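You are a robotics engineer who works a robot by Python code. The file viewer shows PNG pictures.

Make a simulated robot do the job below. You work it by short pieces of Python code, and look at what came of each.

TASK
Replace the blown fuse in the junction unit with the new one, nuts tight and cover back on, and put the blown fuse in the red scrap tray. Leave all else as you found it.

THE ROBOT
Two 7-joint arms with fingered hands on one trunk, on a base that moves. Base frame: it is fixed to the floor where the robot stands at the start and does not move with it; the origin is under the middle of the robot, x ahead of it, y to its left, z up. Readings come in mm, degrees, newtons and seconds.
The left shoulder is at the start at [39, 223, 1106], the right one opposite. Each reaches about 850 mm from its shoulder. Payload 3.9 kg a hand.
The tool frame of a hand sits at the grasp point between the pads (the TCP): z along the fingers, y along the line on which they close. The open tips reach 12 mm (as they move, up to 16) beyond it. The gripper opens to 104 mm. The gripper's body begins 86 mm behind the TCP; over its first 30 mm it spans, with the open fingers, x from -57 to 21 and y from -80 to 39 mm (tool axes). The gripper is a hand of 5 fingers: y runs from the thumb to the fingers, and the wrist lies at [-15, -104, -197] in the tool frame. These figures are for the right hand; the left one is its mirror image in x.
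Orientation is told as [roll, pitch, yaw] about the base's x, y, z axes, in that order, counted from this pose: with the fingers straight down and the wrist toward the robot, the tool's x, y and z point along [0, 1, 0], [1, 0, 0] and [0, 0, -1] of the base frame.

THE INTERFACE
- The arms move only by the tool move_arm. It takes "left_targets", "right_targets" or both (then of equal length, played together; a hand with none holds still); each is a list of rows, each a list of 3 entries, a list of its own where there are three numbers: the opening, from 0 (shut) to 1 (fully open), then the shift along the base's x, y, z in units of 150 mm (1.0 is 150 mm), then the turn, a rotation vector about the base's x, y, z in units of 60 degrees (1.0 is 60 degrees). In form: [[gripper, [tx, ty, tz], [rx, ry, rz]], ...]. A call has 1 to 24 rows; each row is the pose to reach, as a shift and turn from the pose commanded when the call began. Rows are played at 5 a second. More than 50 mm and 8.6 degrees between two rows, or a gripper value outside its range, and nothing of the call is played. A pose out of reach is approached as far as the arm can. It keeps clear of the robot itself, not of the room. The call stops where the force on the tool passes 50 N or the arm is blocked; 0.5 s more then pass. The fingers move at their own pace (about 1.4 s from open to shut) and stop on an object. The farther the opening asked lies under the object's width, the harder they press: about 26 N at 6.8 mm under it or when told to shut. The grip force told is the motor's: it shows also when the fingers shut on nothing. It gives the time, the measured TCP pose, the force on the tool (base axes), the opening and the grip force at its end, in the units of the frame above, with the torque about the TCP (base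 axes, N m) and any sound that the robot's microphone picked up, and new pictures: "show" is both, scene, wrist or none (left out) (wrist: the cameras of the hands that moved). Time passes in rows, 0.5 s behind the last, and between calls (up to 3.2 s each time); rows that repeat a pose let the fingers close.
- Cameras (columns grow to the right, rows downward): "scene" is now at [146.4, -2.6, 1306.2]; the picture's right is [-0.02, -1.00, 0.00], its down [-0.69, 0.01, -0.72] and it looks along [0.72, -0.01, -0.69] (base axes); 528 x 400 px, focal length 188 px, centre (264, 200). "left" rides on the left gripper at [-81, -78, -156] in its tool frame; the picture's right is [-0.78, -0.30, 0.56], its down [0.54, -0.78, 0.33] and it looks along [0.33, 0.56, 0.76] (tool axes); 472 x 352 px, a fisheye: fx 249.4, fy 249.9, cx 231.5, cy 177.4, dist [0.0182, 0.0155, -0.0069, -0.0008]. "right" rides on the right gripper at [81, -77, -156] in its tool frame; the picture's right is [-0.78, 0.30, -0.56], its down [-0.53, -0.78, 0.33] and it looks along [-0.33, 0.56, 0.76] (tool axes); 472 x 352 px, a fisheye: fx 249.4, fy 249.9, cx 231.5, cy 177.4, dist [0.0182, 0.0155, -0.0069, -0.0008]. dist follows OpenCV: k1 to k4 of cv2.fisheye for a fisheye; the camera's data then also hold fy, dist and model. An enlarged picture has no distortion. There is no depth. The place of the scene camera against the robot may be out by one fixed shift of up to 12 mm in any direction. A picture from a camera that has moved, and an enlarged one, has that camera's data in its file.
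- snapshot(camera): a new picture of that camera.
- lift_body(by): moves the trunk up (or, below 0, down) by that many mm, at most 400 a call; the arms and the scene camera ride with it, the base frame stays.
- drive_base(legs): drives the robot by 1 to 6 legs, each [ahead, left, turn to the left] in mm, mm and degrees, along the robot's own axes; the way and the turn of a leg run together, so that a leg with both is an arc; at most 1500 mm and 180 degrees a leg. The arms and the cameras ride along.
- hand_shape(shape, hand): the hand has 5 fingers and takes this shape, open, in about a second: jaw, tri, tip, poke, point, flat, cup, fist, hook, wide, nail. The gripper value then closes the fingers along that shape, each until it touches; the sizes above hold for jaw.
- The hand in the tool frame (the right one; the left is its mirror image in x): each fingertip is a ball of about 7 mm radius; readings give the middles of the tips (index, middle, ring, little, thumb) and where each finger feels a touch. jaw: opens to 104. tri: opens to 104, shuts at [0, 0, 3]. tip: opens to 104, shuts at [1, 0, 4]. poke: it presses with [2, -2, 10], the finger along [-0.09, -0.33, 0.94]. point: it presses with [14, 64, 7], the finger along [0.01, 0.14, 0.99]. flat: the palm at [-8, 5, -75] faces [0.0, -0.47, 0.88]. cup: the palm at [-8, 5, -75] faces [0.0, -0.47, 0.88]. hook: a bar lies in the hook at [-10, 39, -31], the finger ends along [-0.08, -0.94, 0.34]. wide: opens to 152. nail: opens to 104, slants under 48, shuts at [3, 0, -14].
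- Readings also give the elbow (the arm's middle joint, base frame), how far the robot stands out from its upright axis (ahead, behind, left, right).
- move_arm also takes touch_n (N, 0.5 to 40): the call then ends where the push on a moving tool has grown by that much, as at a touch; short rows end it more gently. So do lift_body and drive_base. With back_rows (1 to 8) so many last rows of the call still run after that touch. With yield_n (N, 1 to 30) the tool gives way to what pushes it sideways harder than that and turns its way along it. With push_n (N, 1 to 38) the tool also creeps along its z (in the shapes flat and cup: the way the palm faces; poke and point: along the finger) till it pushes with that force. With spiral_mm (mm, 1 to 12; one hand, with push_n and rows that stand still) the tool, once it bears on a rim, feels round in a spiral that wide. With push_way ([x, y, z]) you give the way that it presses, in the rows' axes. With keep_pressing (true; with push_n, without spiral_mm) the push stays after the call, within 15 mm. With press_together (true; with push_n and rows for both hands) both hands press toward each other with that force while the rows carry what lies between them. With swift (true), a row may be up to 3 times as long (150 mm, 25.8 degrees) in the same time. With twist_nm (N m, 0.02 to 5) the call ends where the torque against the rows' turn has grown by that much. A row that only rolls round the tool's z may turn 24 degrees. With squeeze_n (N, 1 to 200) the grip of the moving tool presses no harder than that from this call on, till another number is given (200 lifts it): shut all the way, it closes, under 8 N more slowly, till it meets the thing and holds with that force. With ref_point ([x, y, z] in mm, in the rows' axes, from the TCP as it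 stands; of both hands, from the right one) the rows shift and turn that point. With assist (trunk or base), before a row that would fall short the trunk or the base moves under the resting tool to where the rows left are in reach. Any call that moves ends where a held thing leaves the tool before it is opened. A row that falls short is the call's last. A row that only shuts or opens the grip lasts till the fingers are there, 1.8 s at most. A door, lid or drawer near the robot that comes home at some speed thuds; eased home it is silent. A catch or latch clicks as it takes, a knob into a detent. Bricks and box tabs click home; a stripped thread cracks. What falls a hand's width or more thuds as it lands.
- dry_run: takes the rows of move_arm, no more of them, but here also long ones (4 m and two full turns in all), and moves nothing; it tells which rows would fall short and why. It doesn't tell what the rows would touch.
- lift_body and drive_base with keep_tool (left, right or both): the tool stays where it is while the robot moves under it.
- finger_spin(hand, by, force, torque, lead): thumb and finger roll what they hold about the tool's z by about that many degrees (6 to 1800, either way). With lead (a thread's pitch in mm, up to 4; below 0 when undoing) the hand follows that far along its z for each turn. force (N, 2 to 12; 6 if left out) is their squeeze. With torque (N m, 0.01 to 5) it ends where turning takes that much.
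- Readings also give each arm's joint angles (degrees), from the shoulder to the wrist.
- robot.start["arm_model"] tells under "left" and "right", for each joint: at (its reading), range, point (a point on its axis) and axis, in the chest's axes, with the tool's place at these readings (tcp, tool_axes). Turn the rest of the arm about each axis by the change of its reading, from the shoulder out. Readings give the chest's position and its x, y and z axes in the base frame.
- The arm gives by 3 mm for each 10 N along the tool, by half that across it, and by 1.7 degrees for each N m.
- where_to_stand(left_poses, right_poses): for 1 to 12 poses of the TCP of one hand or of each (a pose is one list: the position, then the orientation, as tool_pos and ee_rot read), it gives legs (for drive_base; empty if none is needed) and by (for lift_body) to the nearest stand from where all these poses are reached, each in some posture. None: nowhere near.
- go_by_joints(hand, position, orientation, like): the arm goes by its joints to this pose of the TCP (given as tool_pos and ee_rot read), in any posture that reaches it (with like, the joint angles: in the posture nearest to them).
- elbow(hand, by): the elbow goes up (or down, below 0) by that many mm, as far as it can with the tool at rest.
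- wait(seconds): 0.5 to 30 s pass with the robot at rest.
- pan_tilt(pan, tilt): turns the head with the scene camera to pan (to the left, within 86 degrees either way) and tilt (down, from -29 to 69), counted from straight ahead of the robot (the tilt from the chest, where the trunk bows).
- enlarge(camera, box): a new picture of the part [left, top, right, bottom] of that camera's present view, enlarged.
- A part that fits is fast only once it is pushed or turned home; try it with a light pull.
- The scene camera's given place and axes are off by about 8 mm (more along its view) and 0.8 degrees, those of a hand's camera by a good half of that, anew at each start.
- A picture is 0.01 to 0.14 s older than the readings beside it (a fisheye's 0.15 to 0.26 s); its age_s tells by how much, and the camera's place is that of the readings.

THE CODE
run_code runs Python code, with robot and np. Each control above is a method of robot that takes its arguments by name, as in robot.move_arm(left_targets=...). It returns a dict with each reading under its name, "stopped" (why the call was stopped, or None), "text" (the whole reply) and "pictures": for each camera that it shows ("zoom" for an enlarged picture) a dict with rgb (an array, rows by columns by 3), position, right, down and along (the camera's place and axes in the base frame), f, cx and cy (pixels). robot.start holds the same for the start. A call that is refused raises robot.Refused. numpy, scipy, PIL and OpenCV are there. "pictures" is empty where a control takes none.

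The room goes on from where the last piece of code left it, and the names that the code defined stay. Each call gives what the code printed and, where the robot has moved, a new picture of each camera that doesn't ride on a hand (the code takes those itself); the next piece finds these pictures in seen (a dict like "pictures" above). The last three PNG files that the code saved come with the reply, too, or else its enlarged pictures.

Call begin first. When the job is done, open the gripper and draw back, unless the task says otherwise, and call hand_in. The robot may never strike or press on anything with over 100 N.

Request:
begin()

```text
The code runs in /workdir/runs/start0.
t: 0.0
left_tool_pos: [558.8, 183.6, 1072.9]
left_ee_rot: [-0.1, 0.0, 0.0]
left_wrist_force: [-0.6, -0.5, 0.0]
left_moment: [0.01, -0.01, 0.05]
left_grip_width: 103.5
left_grasp_force: 0.1
left_shape: jaw
left_fingertips: [[-6.2, 57.9, 2.5], [11.2, 59.6, 4.3], [28.5, 60.0, -0.2], [43.2, 56.5, -18.2], [-0.3, -58.9, 2.9]]
left_joint angles: [84.9, 31.2, -41.7, 97.5, 50.9, -109.0, 42.0]
left_elbow: [323.7, 380.6, 1066.9]
right_tool_pos: [525.9, -290.9, 1090.2]
right_ee_rot: [-0.1, 0.1, 0.0]
right_wrist_force: [0.4, -0.3, -0.5]
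right_moment: [-0.02, 0.03, 0.0]
right_grip_width: 103.5
right_grasp_force: 0.0
right_shape: jaw
right_fingertips: [[5.7, 57.7, 2.4], [-10.5, 58.3, 4.6], [-28.2, 58.9, -0.2], [-43.3, 56.9, -19.5], [-0.2, -59.0, 1.3]]
right_joint angles: [87.7, 50.4, -42.8, 101.5, -115.1, 103.5, -143.5]
right_elbow: [257.3, -466.4, 1089.5]
trunk travel left (down, up): [-225.0, 166.0]
robot x, y, heading: [1.1, -1.9, 0.2]
stands out: [635.0, 404.0, 460.0, 548.0]
chest position: [0.4, -0.3, 1108.7]
chest axes: [[0.9948, 0.0001, -0.1021], [0.0, 1.0, 0.0005], [0.1021, -0.0005, 0.9948]]
head pan, tilt: [-1.1, 37.8]
at 0 s; pictures: scene
```

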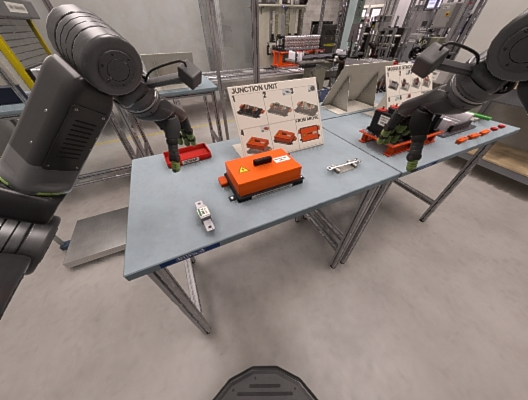

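```python
from PIL import Image
import json
def save(p,name):
    Image.fromarray(p['rgb']).save(name)
print({k:(v if k not in('pictures','text','arm_model') else '') for k,v in robot.start.items()})
r=robot.enlarge(camera='scene',box=[220,75,330,160]); save(r['pictures']['zoom'],'a.png')
print(r['text'])
r=robot.enlarge(camera='scene',box=[185,135,315,240]); save(r['pictures']['zoom'],'b.png')
r=robot.enlarge(camera='scene',box=[300,125,400,200]); save(r['pictures']['zoom'],'c.png')
print({k:v for k,v in r['pictures']['zoom'].items() if k!='rgb'}, r['pictures']['zoom']['rgb'].shape)
```

```text
{'stopped': None, 'text': '', 't': 0.0, 'left_tool_pos': [558.8, 183.6, 1072.9], 'left_ee_rot': [-0.1, 0.0, 0.0], 'left_wrist_force': [-0.6, -0.5, 0.0], 'left_moment': [0.01, -0.01, 0.05], 'left_grip_width': 103.5, 'left_grasp_force': 0.1, 'left_shape': 'jaw', 'left_fingertips': [[-6.2, 57.9, 2.5], [11.2, 59.6, 4.3], [28.5, 60.0, -0.2], [43.2, 56.5, -18.2], [-0.3, -58.9, 2.9]], 'left_joint angles': [84.9, 31.2, -41.7, 97.5, 50.9, -109.0, 42.0], 'left_elbow': [323.7, 380.6, 1066.9], 'right_tool_pos': [525.9, -290.9, 1090.2], 'right_ee_rot': [-0.1, 0.1, 0.0], 'right_wrist_force': [0.4, -0.3, -0.5], 'right_moment': [-0.02, 0.03, 0.0], 'right_grip_width': 103.5, 'right_grasp_force': 0.0, 'right_shape': 'jaw', 'right_fingertips': [[5.7, 57.7, 2.4], [-10.5, 58.3, 4.6], [-28.2, 58.9, -0.2], [-43.3, 56.9, -19.5], [-0.2, -59.0, 1.3]], 'right_joint angles': [87.7, 50.4, -42.8, 101.5, -115.1, 103.5, -143.5], 'right_elbow': [257.3, -466.4, 1089.5], 'trunk travel left (down, up)': [-225.0, 166.0], 'robot x, y, heading': [1.1, -1.9, 0.2], 'stands out': [635.0, 404.0, 460.0, 548.0], 'chest position': [0.4, -0.3, 1108.7], 'chest axes': [[0.9948, 0.0001, -0.1021], [0.0, 1.0, 0.0005], [0.1021, -0.0005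, 0.9948]], 'head pan, tilt': [-1.1, 37.8], 'pictures': '', 'arm_model': ''}
4.71 times; it has an f, cx and cy of its own
{'position': array([ 146.4,   -2.6, 1306.2]), 'right': array([-0.0185, -0.9998,  0.0013]), 'down': array([-0.6901,  0.0118, -0.7236]), 'along': array([ 0.7234, -0.0143, -0.6902]), 'f': 990.6, 'cx': -190.1, 'cy': 398.0, 'age_s': 0.034} (400, 528, 3)
at 0 s; pictures: a.png, b.png, c.png
```

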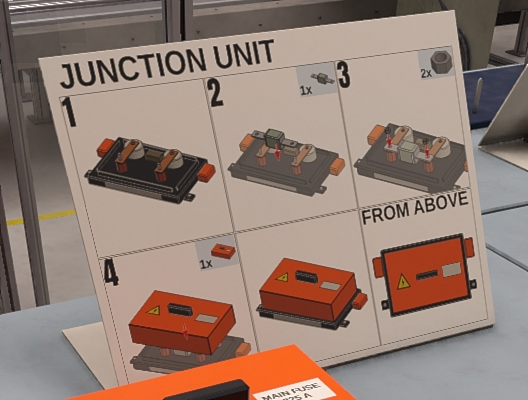

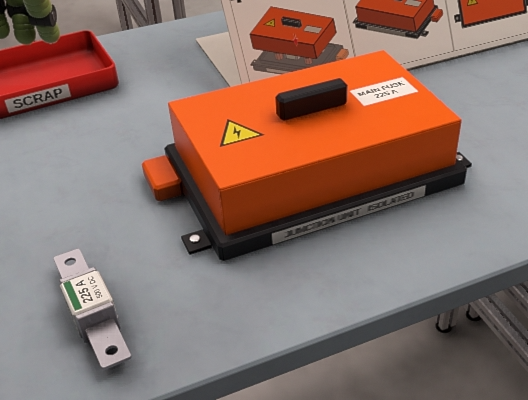

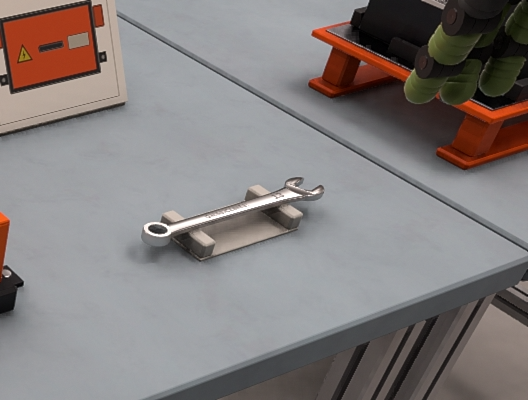

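```python
r=robot.enlarge(camera='scene',box=[230,88,280,126]); save(r['pictures']['zoom'],'a.png')
r=robot.enlarge(camera='scene',box=[275,82,325,120]); save(r['pictures']['zoom'],'b.png')
r=robot.enlarge(camera='scene',box=[130,120,260,280]); save(r['pictures']['zoom'],'c.png')
print(robot.start['arm_model'])
```

```text
{'left': {'at': [84.88, 31.21, -41.73, 97.53, 50.85, -109.02, 42.04], 'range': [[-66.0, 170.0], [-23.0, 147.0], [-147.0, 147.0], [2.0, 144.0], [-164.0, 164.0], [-115.0, 115.0], [-172.0, 172.0]], 'point': [[37.7, 154.1, 0.4], [37.7, 223.7, 0.3], [121.5, 274.6, -7.0], [325.0, 382.0, -9.9], [371.4, 329.6, 59.9], [431.7, 199.7, 207.4], [469.2, 199.7, 167.1]], 'axis': [[-0.0001, -1.0, 0.0005], [0.0873, 0.0005, 0.9962], [-0.8521, -0.518, 0.0749], [0.3271, -0.6387, -0.6965], [-0.2934, 0.6319, -0.7173], [-0.4901, -0.7437, -0.4547], [-0.6804, 0.0004, 0.7329]], 'slides': [False, False, False, False, False, False, False], 'tcp': [555.8, 184.5, 21.9], 'tool_axes': [[-0.0009, 1.0, -0.0013], [0.9948, 0.001, 0.1023], [0.1023, -0.0012, -0.9948]]}, 'right': {'at': [87.69, 50.39, -42.81, 101.48, -115.13, 103.54, -143.54], 'range': [[-66.0, 170.0], [-23.0, 147.0], [-147.0, 147.0], [2.0, 144.0], [-164.0, 164.0], [-115.0, 115.0], [-172.0, 172.0]], 'point': [[37.7, -152.9, 0.5], [37.7, -222.4, 0.6], [100.3, -298.2, -1.8], [257.4, -466.2, 7.0], [312.1, -423.6, 77.4], [397.2, -304.7, 222.0], [434.6, -304.7, 181.7]], 'axis': [[-0.0001, -1.0, 0.0005], [-0.0383, -0.0005, -0.9993], [0.637, -0.7705, -0.024], [-0.5387, -0.4672, 0.701], [0.4136, 0.5782, 0.7033], [-0.4357, 0.8039, -0.4048], [0.6804, -0.0003, -0.7329]], 'slides': [False, False, False, False, False, False, False], 'tcp': [521.2, -289.8, 36.5], 'tool_axes': [[-0.0002, 1.0, -0.0006], [0.9948, 0.0003, 0.1023], [0.1023, -0.0006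, -0.9948]]}}
at 0 s; pictures: a.png, b.png, c.png
```

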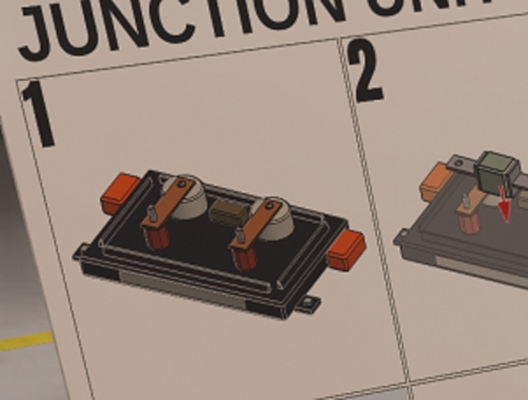

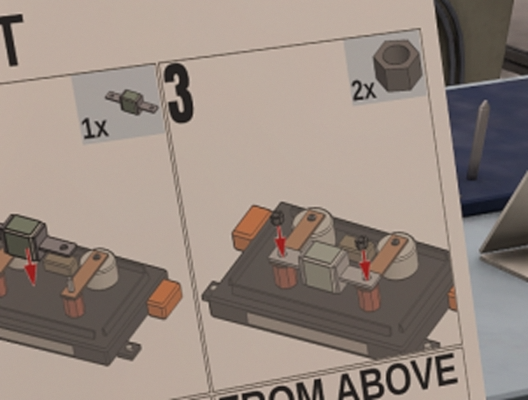

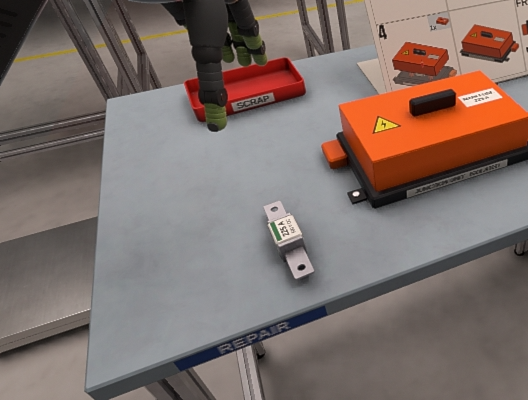

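```python
import cv2
from scipy.spatial.transform import Rotation as Rot
np.set_printoptions(precision=2,suppress=True,linewidth=160)
def ray(p,u,v):
    if p.get('model') and 'fish' in str(p.get('model')):
        K=np.array([[p['f'],0,p['cx']],[0,p.get('fy',p['f']),p['cy']],[0,0,1.]])
        x,y=cv2.fisheye.undistortPoints(np.array([[[u,v]]],float),K,np.array(p['dist'],float))[0,0]
    else:
        x=(u-p['cx'])/p['f']; y=(v-p['cy'])/p.get('fy',p['f'])
    d=x*np.array(p['right'])+y*np.array(p['down'])+np.array(p['along'])
    return np.array(p['position'],float),d/np.linalg.norm(d)
def proj(p,X):
    X=np.atleast_2d(np.array(X,float))-np.array(p['position'])
    c=np.stack([X@np.array(p['right']),X@np.array(p['down']),X@np.array(p['along'])],1)
    if p.get('model') and 'fish' in str(p.get('model')):
        K=np.array([[p['f'],0,p['cx']],[0,p.get('fy',p['f']),p['cy']],[0,0,1.]])
        return cv2.fisheye.projectPoints(c[None],np.zeros(3),np.zeros(3),K,np.array(p['dist'],float))[0][0]
    return np.stack([p['cx']+p['f']*c[:,0]/c[:,2],p['cy']+p.get('fy',p['f'])*c[:,1]/c[:,2]],1)
def onz(p,u,v,z):
    o,d=ray(p,u,v); return o+d*(z-o[2])/d[2]
def tri(*obs):
    A=np.zeros((3,3));b=np.zeros(3);L=[]
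    for p,u,v in obs:
        o,d=ray(p,u,v);M=np.eye(3)-np.outer(d,d);A+=M;b+=M@o;L.append((o,M))
    X=np.linalg.solve(A,b)
    return X,[round(float(np.linalg.norm(M@(X-o))),1) for o,M in L]
def snap(c):
    r=robot.snapshot(camera=c); return r['pictures'][c]
def zoom(c,box):
    return robot.enlarge(camera=c,box=[float(b) for b in box])['pictures']['zoom']
def big(p,name,s=2):
    im=Image.fromarray(p['rgb']); im.resize((im.width*s,im.height*s),Image.LANCZOS).save(name)
S0=snap('scene');L0=snap('left');R0=snap('right')
print({k:v for k,v in L0.items() if k!='rgb'})
big(S0,'a.png');big(L0,'b.png');big(R0,'c.png')
```

```text
{'position': array([ 482.4,  102.1, 1228.7]), 'right': array([-0.3 , -0.78, -0.56]), 'down': array([-0.78,  0.53, -0.33]), 'along': array([ 0.55,  0.34, -0.76]), 'f': 249.4, 'cx': 231.5, 'cy': 177.4, 'fy': 249.9, 'dist': array([ 0.02,  0.02, -0.01, -0.  ]), 'model': 'fisheye', 'age_s': 0.234}
at 0 s; pictures: a.png, b.png, c.png
```

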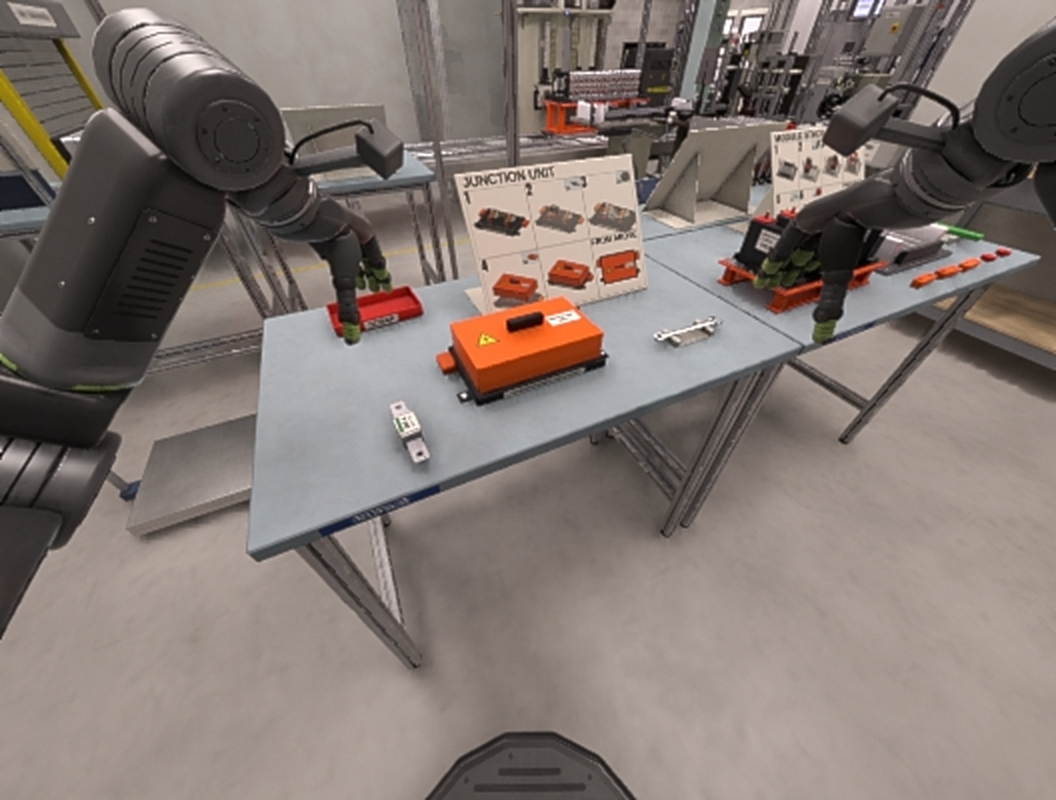

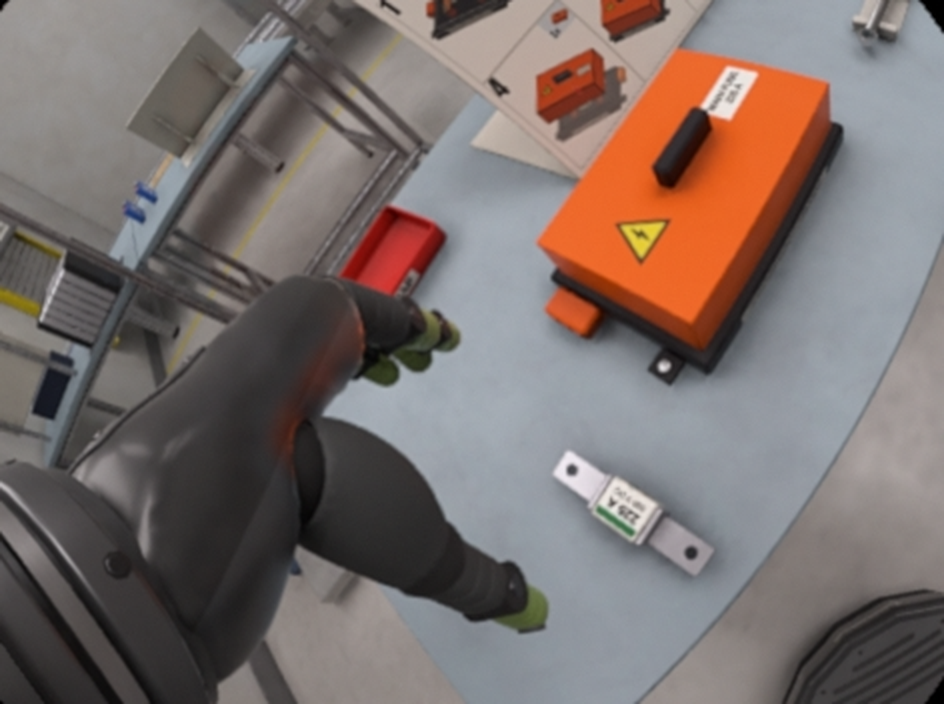

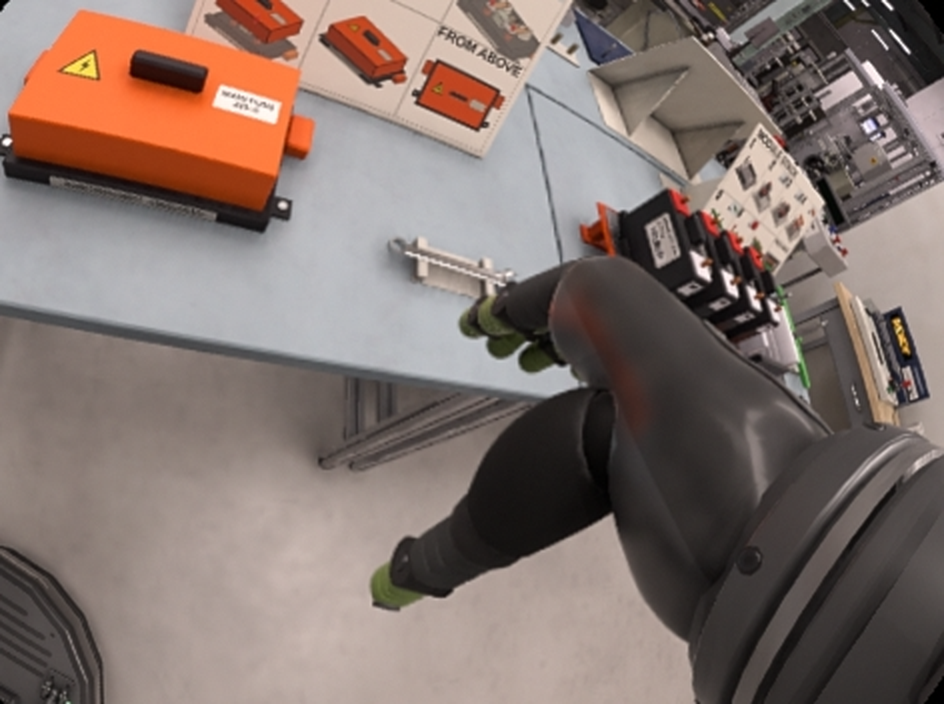

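```python
def h(p,u,v,s=2): return (p,(u+.5)/s-.5,(v+.5)/s-.5)
for n,a,b,c in [('FL',(474,368),(696,322),(9,113)),('BL',(450,323),(538,242),(79,11)),('BR',(564,297),(680,49),(301,68)),('FR',(603,332),(829,83),(280,173))]:
    print(n,tri(h(S0,*a),h(L0,*b),h(R0,*c)), tri(h(L0,*b),h(R0,*c)))
print('screwL',tri(h(S0,463,397),h(L0,664,367),h(R0,6,143)))
print('screwR',tri(h(S0,603,356),h(R0,283,207)))
print('fuse h1',tri(h(S0,399,408),h(L0,571,470)))
print('fuse h2',tri(h(S0,421,453),h(L0,691,553)))
print('ring',tri(h(S0,659,338),h(L0,868,37),h(R0,397,246)))
for n,u,v in [('tFL',248,553),('tFR',800,347),('tBL',264,319),('tBR',640,242),('trayFL',333,327),('trayFR',423,306),('trayBR',410,286),('open',716,320)]:
    print(n,onz(*h(S0,u,v),850))
```

```text
FL (array([623.53,  74.78, 923.78]), [1.9, 2.6, 2.2]) (array([623.5 ,  73.99, 922.88]), [2.2, 2.2])
BL (array([756.21, 135.41, 923.96]), [3.7, 3.4, 1.8]) (array([759.54, 139.31, 918.47]), [0.3, 0.3])
BR (array([848.82, -80.55, 927.99]), [8.4, 5.6, 3.8]) (array([851.22, -76.09, 925.92]), [1.7, 1.7])
FR (array([ 722.53, -141.73,  925.26]), [7.3, 5.2, 4.1]) (array([ 723.65, -137.86,  923.74]), [2.6, 2.6])
screwL (array([637.04, 107.49, 850.81]), [3.5, 2.0, 2.7])
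screwR (array([ 735.7 , -154.78,  868.93]), [7.0, 7.0])
fuse h1 (array([598.69, 209.4 , 860.74]), [2.7, 2.7])
fuse h2 (array([499.22, 152.63, 863.82]), [2.3, 2.3])
ring (array([ 783.42, -269.19,  869.58]), [11.6, 5.4, 6.8])
tFL [357.88 339.08 850.  ]
tFR [ 775.66 -578.18  850.  ]
tBL [903.7  585.19 850.  ]
tBR [1345.2  -378.36  850.  ]
trayFL [867.7  416.39 850.  ]
trayFR [956.29 234.2  850.  ]
trayBR [1059.06  286.65  850.  ]
open [ 882.58 -443.57  850.  ]
at 0 s; pictures: none, as the robot has not moved
```

```python
r=robot.drive_base(legs=[[0,0,24.3],[0,-310,0],[165,0,0]])
print(r['text'])
S1=snap('scene');L1=snap('left');R1=snap('right')
big(S1,'a.png');big(L1,'b.png');big(R1,'c.png')
```

```text
t: 5.3
left_tool_pos: [712.1, 184.1, 1071.7]
left_ee_rot: [0.0, 0.1, 24.3]
left_wrist_force: [-0.8, 0.7, -0.4]
left_moment: [-0.01, 0.0, -0.03]
left_grip_width: 103.5
left_grasp_force: 0.1
left_shape: jaw
left_fingertips: [[-6.2, 57.9, 2.5], [11.2, 59.6, 4.3], [28.5, 60.0, -0.2], [43.2, 56.5, -18.2], [-0.3, -58.9, 2.9]]
left_joint angles: [84.9, 31.2, -41.7, 97.5, 50.9, -109.1, 42.0]
left_elbow: [416.2, 267.2, 1068.0]
right_tool_pos: [877.5, -260.9, 1090.9]
right_ee_rot: [0.0, 0.1, 24.3]
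right_wrist_force: [0.4, -0.3, -0.1]
right_moment: [0.01, 0.0, -0.01]
right_grip_width: 103.7
right_grasp_force: 0.1
right_shape: jaw
right_fingertips: [[5.7, 57.7, 2.4], [-10.5, 58.3, 4.6], [-28.2, 58.9, -0.2], [-43.3, 56.9, -19.5], [-0.2, -59.0, 1.3]]
right_joint angles: [87.7, 50.4, -42.8, 101.5, -115.1, 103.6, -143.5]
right_elbow: [707.0, -530.7, 1090.1]
trunk travel left (down, up): [-225.0, 166.0]
robot x, y, heading: [280.8, -211.4, 24.4]
stands out: [634.0, 404.0, 460.0, 548.0]
chest position: [279.5, -211.1, 1108.5]
chest axes: [[0.9066, 0.4095, -0.1017], [-0.4116, 0.9114, 0.0006], [0.0929, 0.0414, 0.9948]]
head pan, tilt: [-1.1, 37.8]
at 5 s; pictures: scene, a.png, b.png, c.png
```

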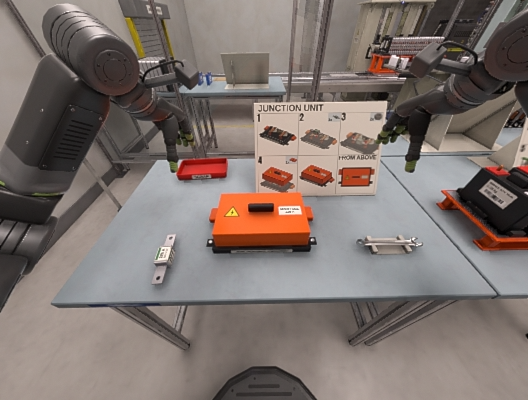

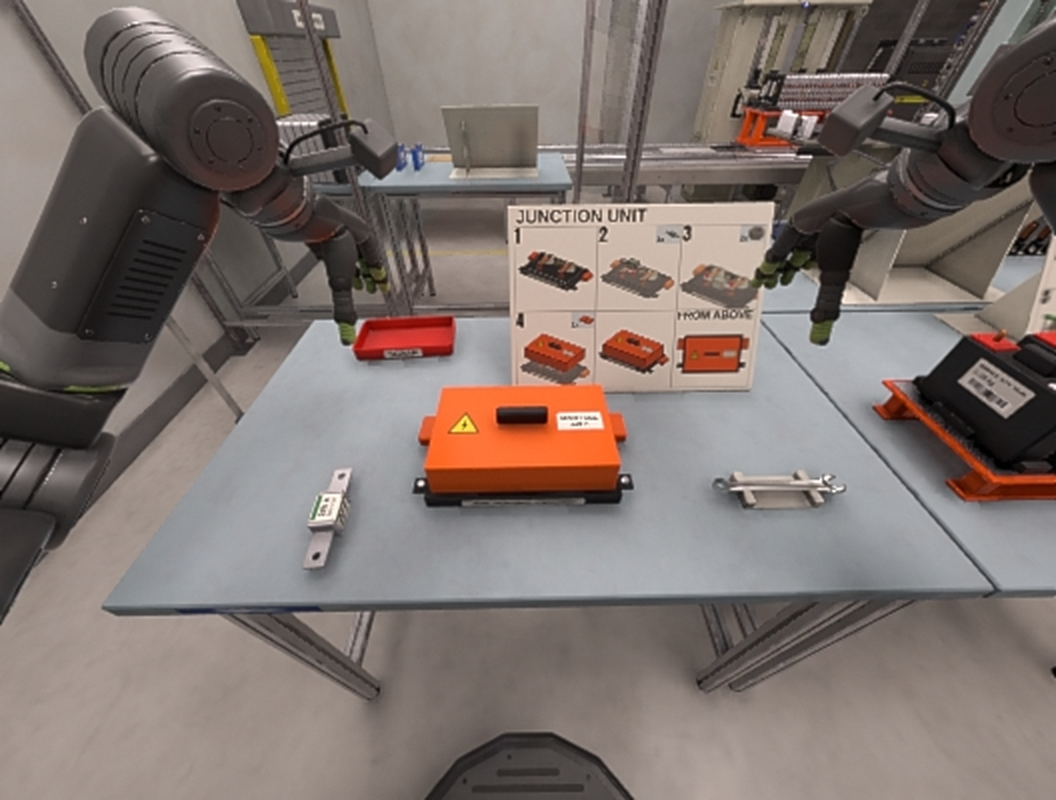

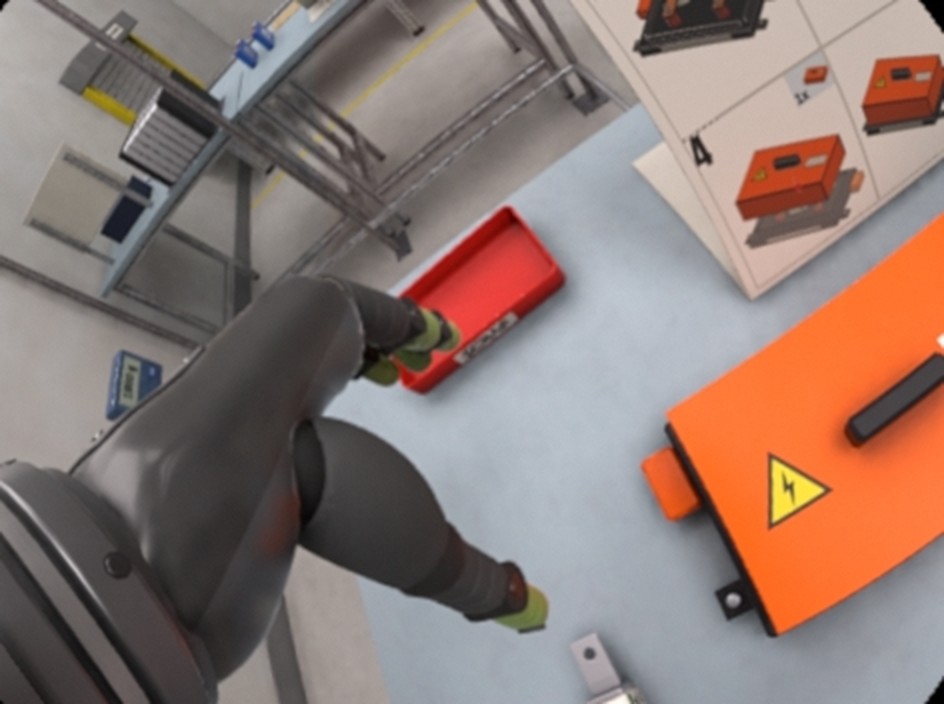

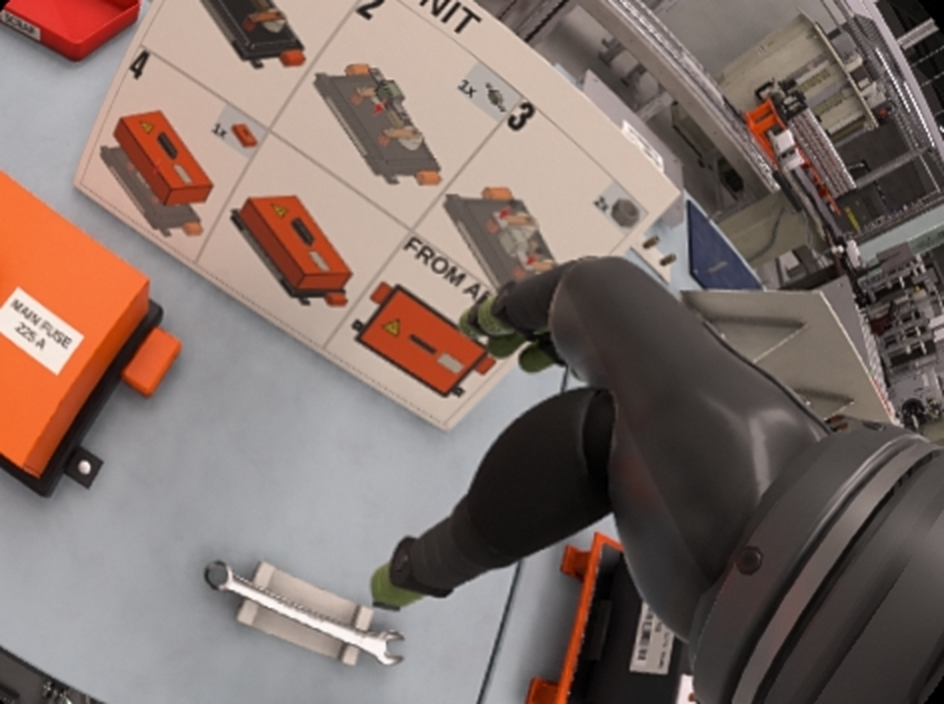

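```python
import time
YAW=24.3
RW=Rot.from_euler('z',YAW,degrees=True).as_matrix()
RD=np.array([[0,1,0],[1,0,0],[0,0,-1.]]).T
def W(x): return np.array(x,float)@RW      # base->W
def B(x): return np.array(x,float)@RW.T    # W->base
def rpy2R(e): return Rot.from_euler('xyz',e,degrees=True).as_matrix()@RD
def R2rpy(R): return Rot.from_matrix(R@RD.T).as_euler('xyz',degrees=True)
ST={'r':r}
def upd(r):
    if 'right_tool_pos' in r: ST['r']=r
    return r
def pose(hand,r=None):
    r=r or ST['r']; return W(r[hand+'_tool_pos']), RW.T@rpy2R(r[hand+'_ee_rot'])
def rep(hand,r=None):
    r=r or ST['r']; p,R=pose(hand,r)
    print(hand,'t',r['t'],'p',p,'rpy',R2rpy(R),'F',W(r[hand+'_wrist_force']),'M',W(r[hand+'_moment']),'w',r[hand+'_grip_width'],'gf',r[hand+'_grasp_force'],'stop',r['stopped'])
    known=('t:','left_','right_','trunk travel','robot x','stands out','chest ','head pan')
    for l in r['text'].split('\n'):
        if (not l.startswith(known)) or 'touch' in l or 'feel' in l: print('   ',l)
G={'left':1.0,'right':1.0}
def mkrows(p0,R0,p1,R1,g,step,astep,n=None):
    d=B(p1-p0); rv=B(Rot.from_matrix(R1@R0.T).as_rotvec(degrees=True))
    n=n or int(max(1,np.ceil(np.linalg.norm(d)/step),np.ceil(np.linalg.norm(rv)/astep)))
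    return [[float(g),(d*k/n/150).tolist(),(rv*k/n/60).tolist()] for k in range(1,n+1)]
def go(hand,p=None,e=None,g=None,step=30,astep=7,hold=0,quiet=False,dry=False,**kw):
    p0,R0=pose(hand)
    p1=p0 if p is None else np.array(p,float)
    R1=R0 if e is None else (rpy2R(e) if np.ndim(e)==1 else np.array(e))
    if g is None: g=G[hand]
    rows=mkrows(p0,R0,p1,R1,g,step,astep)
    if dry:
        print(robot.dry_run(**{hand+'_targets':mkrows(p0,R0,p1,R1,g,step,astep,n=min(len(rows),24))})['text']); return
    G[hand]=g
    if len(rows)+hold>24:
        m=20; r=upd(robot.move_arm(**{hand+'_targets':rows[:m]},show='none',**kw))
        if r['stopped']: rep(hand); return r
        return go(hand,p1,R1,g,step,astep,hold,quiet,**kw)
    r=upd(robot.move_arm(**{hand+'_targets':rows+[rows[-1]]*hold},show='none',**kw))
    if not quiet or r['stopped']: rep(hand)
    return r
def rel(hand,d=(0,0,0),rv=(0,0,0),g=None,step=30,astep=7,hold=0,n=None,quiet=False,**kw):
    if g is None: g=G[hand]
    G[hand]=g
    rows=mkrows(np.zeros(3),np.eye(3),np.array(d,float),Rot.from_rotvec(rv,degrees=True).as_matrix(),g,step,astep,n)
    r=upd(robot.move_arm(**{hand+'_targets':rows+[rows[-1]]*hold},show='none',**kw))
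    if not quiet or r['stopped']: rep(hand)
    return r
rep('left');rep('right')
def zoomat(c,Xw,half,p=None):
    p=p or snap(c); u,v=proj(p,B(Xw))[0]; Hh,Ww=p['rgb'].shape[:2]
    hw=half; hh=half*Hh/Ww
    u=np.clip(u,hw,Ww-hw); v=np.clip(v,hh,Hh-hh)
    return zoom(c,[u-hw,v-hh,u+hw,v+hh])
t0=time.time()
za=zoom('scene',[200,180,326,270]);zb=zoom('right',[90,255,215,350]);zc=zoom('scene',[130,225,200,295])
print(time.time()-t0)
print({k:v for k,v in zb.items() if k!='rgb'},zb['rgb'].shape)
big(za,'a.png');big(zb,'b.png');big(zc,'c.png')
```

```text
left t 5.3 p [ 724.77 -125.25 1071.7 ] rpy [ 0.   0.1 -0. ] F [-0.44  0.97 -0.4 ] M [-0.01  0.   -0.03] w 103.5 gf 0.1 stop None
right t 5.3 p [ 692.39 -598.89 1090.9 ] rpy [ 0.   0.1 -0. ] F [ 0.24 -0.44 -0.1 ] M [ 0.01 -0.   -0.01] w 103.7 gf 0.1 stop None
1.832103967666626
{'position': array([ 772.7, -219. , 1245.3]), 'right': array([ 0.59, -0.58,  0.56]), 'down': array([-0.49, -0.81, -0.33]), 'along': array([ 0.64, -0.08, -0.76]), 'f': 680.2, 'cx': 518.3, 'cy': -188.8, 'age_s': 0.206} (472, 472, 3)
at 5 s; pictures: a.png, b.png, c.png
```

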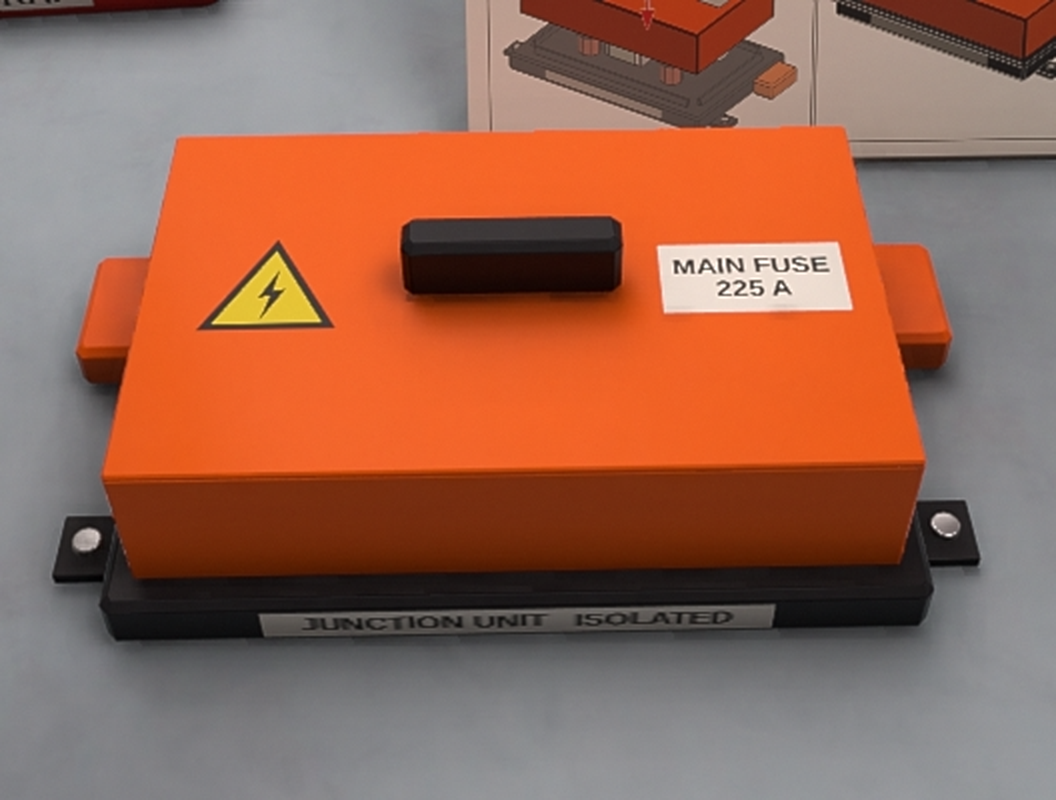

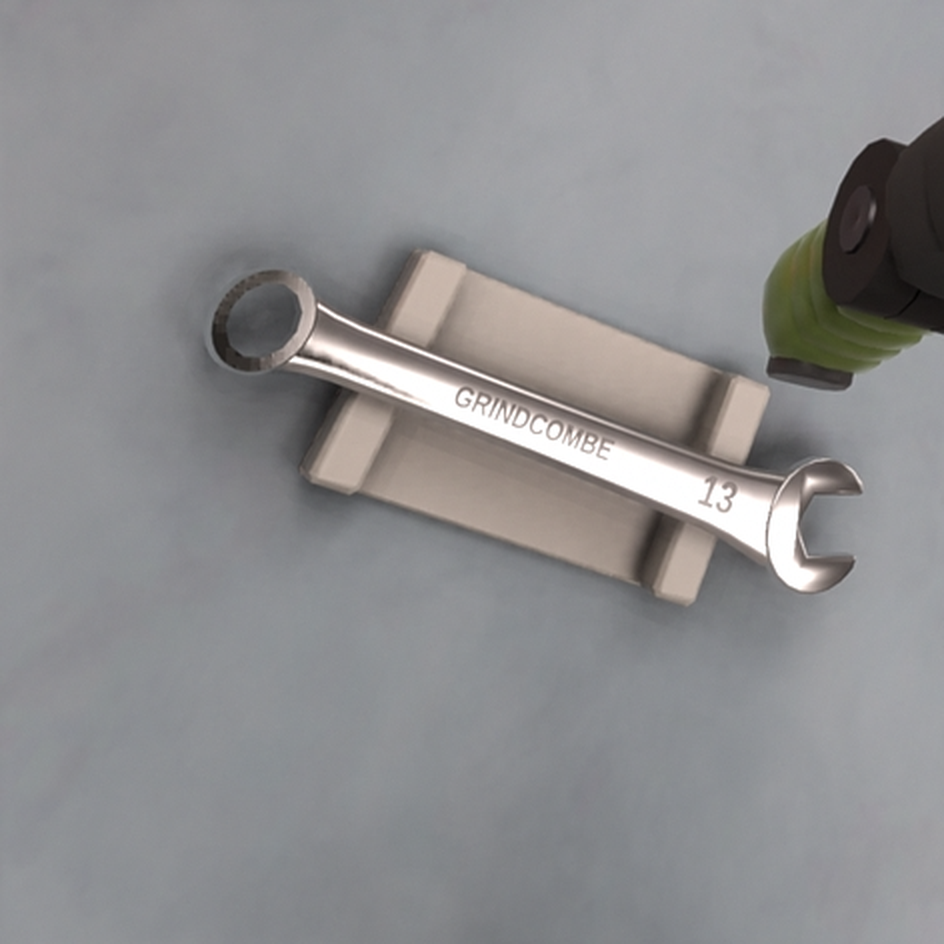

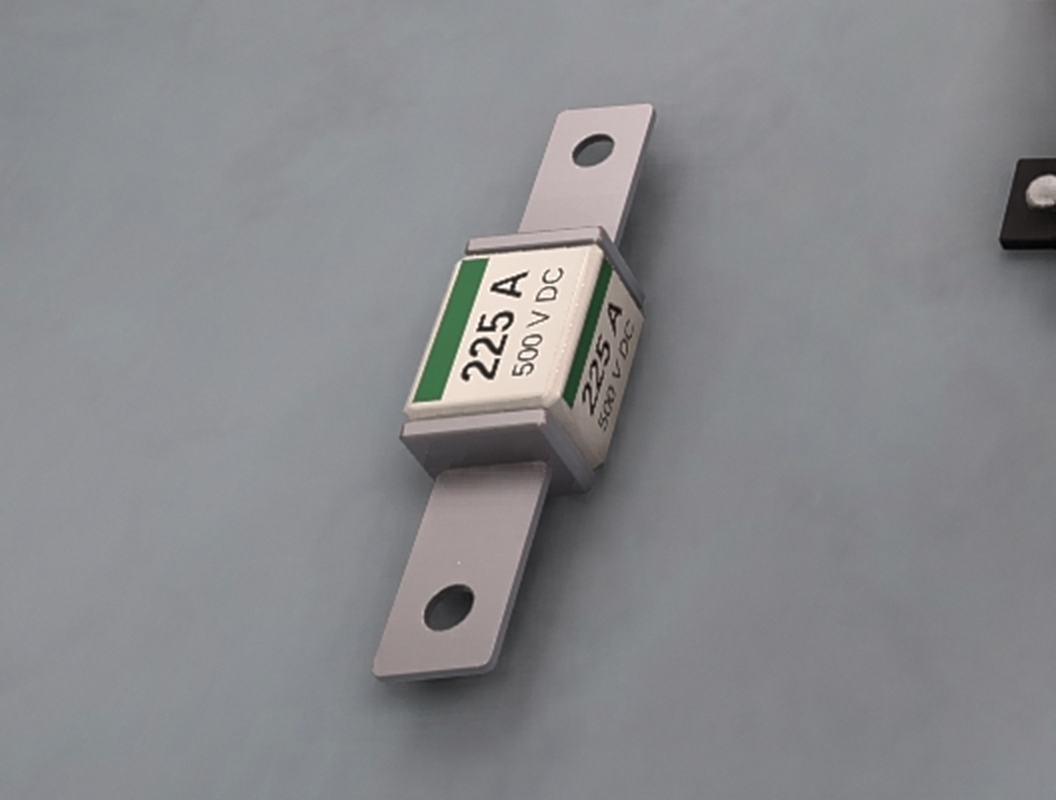

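```python
for n,u,v in [('tri',272,298),('label',755,277),('FL',104,473),('FR',923,461),('BL',178,139),('BR',845,127)]:
    print(n,W(onz(*h(za,u,v),924)))
TRI=np.array([668,-232,924.]); LAB=np.array([672,-382,924.])
CAL={'left':[],'right':[]}
def calview(hand):
    robot.wait(seconds=0.5)
    p=snap(hand); d={'full':p,'pose':pose(hand,upd(robot.wait(seconds=0.5)))}
    for n,X in (('tri',TRI),('lab',LAB)):
        uv=proj(p,B(X))[0]
        if 15<uv[0]<457 and 15<uv[1]<337:
            dist=np.linalg.norm(B(X)-p['position'])
            d[n]=zoomat(hand,X,max(40,250*45/dist),p)
    CAL[hand].append(d); return d
def sheet(ims,name,cols=4,sz=300):
    rows=(len(ims)+cols-1)//cols
    S=Image.new('RGB',(cols*sz,rows*sz))
    for i,a in enumerate(ims):
        im=Image.fromarray(a); im.thumbnail((sz,sz),Image.LANCZOS); S.paste(im,((i%cols)*sz,(i//cols)*sz))
    S.save(name)
go('left',[640,-20,1072],[0,0,0])
for p,e in [([620,-480,1050],[0,0,0]),([620,-440,1010],[0,0,30]),([660,-470,1030],[0,0,-20])]:
    go('right',p,e); calview('right')
sheet([d[k]['rgb'] for d in CAL['right'] for k in ('full','tri','lab') if k in d],'a.png',3,400)
```

```text
tri [ 664.04 -230.31  924.  ]
label [ 670.77 -390.27  924.  ]
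FL [ 594.58 -187.79  924.  ]
FR [ 594.71 -431.5   924.  ]
BL [ 743.27 -187.91  924.  ]
BR [ 745.77 -432.41  924.  ]
left t 7.5 p [ 639.5   -18.61 1073.4 ] rpy [ 0.   0.2 -0. ] F [0.22 0.01 0.  ] M [-0.    0.01 -0.04] w 103.5 gf 0.0 stop None
    left joints allow a turn about the tool's z of: [160.0, -150.0]
right t 9.6 p [ 620.15 -479.92 1050.6 ] rpy [-0.1  0.2 -0. ] F [ 0.81 -0.15 -0.2 ] M [-0.01 -0.02 -0.03] w 103.8 gf 0.1 stop None
    right joints allow a turn about the tool's z of: [310.0, -50.0]
right t 12.0 p [ 618.95 -440.54 1011.3 ] rpy [ 0.4 -0.5 30.1] F [-0.74  0.55  0.2 ] M [-0.01  0.03  0.01] w 103.8 gf 0.1 stop None
    right joints allow a turn about the tool's z of: [340.0, -20.0]
right t 15.3 p [ 658.58 -470.39 1029.3 ] rpy [ -0.1   0.2 -20. ] F [0.4  0.15 0.1 ] M [0.02 0.   0.  ] w 103.8 gf 0.1 stop None
    right joints allow a turn about the tool's z of: [290.0, -60.0]
at 16 s; pictures: scene, a.png
```

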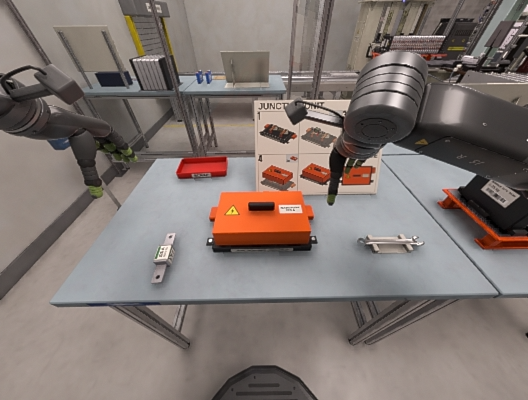

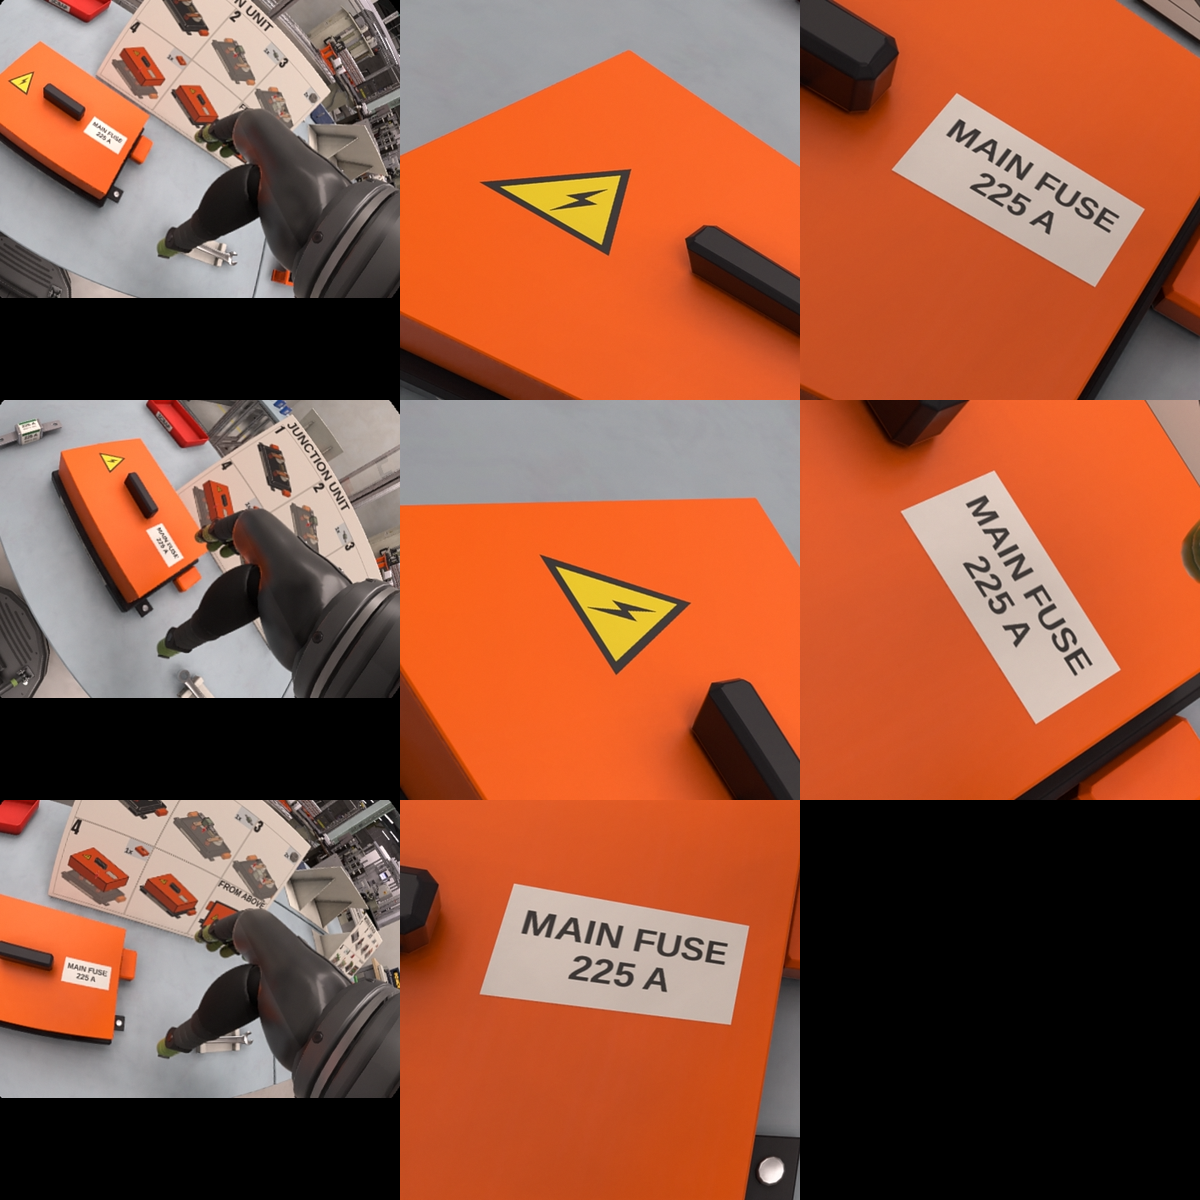

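```python
for p,e in [([620,-430,1020],[20,0,10]),([640,-400,1020],[-20,0,10]),([640,-400,1020],[0,20,20]),([600,-420,1000],[0,-25,10]),([660,-330,1020],[0,0,0]),([680,-380,1060],[10,10,40])]:
    go('right',p,e,quiet=True); calview('right')
go('right',[600,-620,1070],[0,0,0])
for p,e in [([620,-140,1050],[0,0,0]),([620,-180,1010],[0,0,-30]),([660,-200,1030],[0,0,20]),([620,-190,1020],[-20,0,-10]),([640,-220,1020],[20,0,-10]),([640,-220,1020],[0,20,-20]),([600,-200,1000],[0,-25,-10]),([660,-280,1020],[0,0,0]),([680,-240,1060],[-10,10,-40])]:
    go('left',p,e,quiet=True); calview('left')
go('left',[620,-20,1070],[0,0,0])
sheet([d[k]['rgb'] for d in CAL['right'] for k in ('tri','lab') if k in d],'a.png',6,200)
sheet([d[k]['rgb'] for d in CAL['left'] for k in ('tri','lab') if k in d],'b.png',6,200)
```

```text
right t 35.4 p [ 601.8 -621.4 1069.9] rpy [ 0.   0.  -0.3] F [-0.26 -0.1  -0.2 ] M [ 0.    0.01 -0.01] w 103.8 gf 0.0 stop None
    right joints allow a turn about the tool's z of: [320.0, -30.0]
left t 62.3 p [ 622.1   -17.78 1068.7 ] rpy [ 0.  -0.1  0.2] F [-0.03 -0.31  0.3 ] M [-0.   -0.03  0.01] w 103.5 gf 0.0 stop None
    left joints allow a turn about the tool's z of: [170.0, -140.0]
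at 62 s; pictures: scene, a.png, b.png
```

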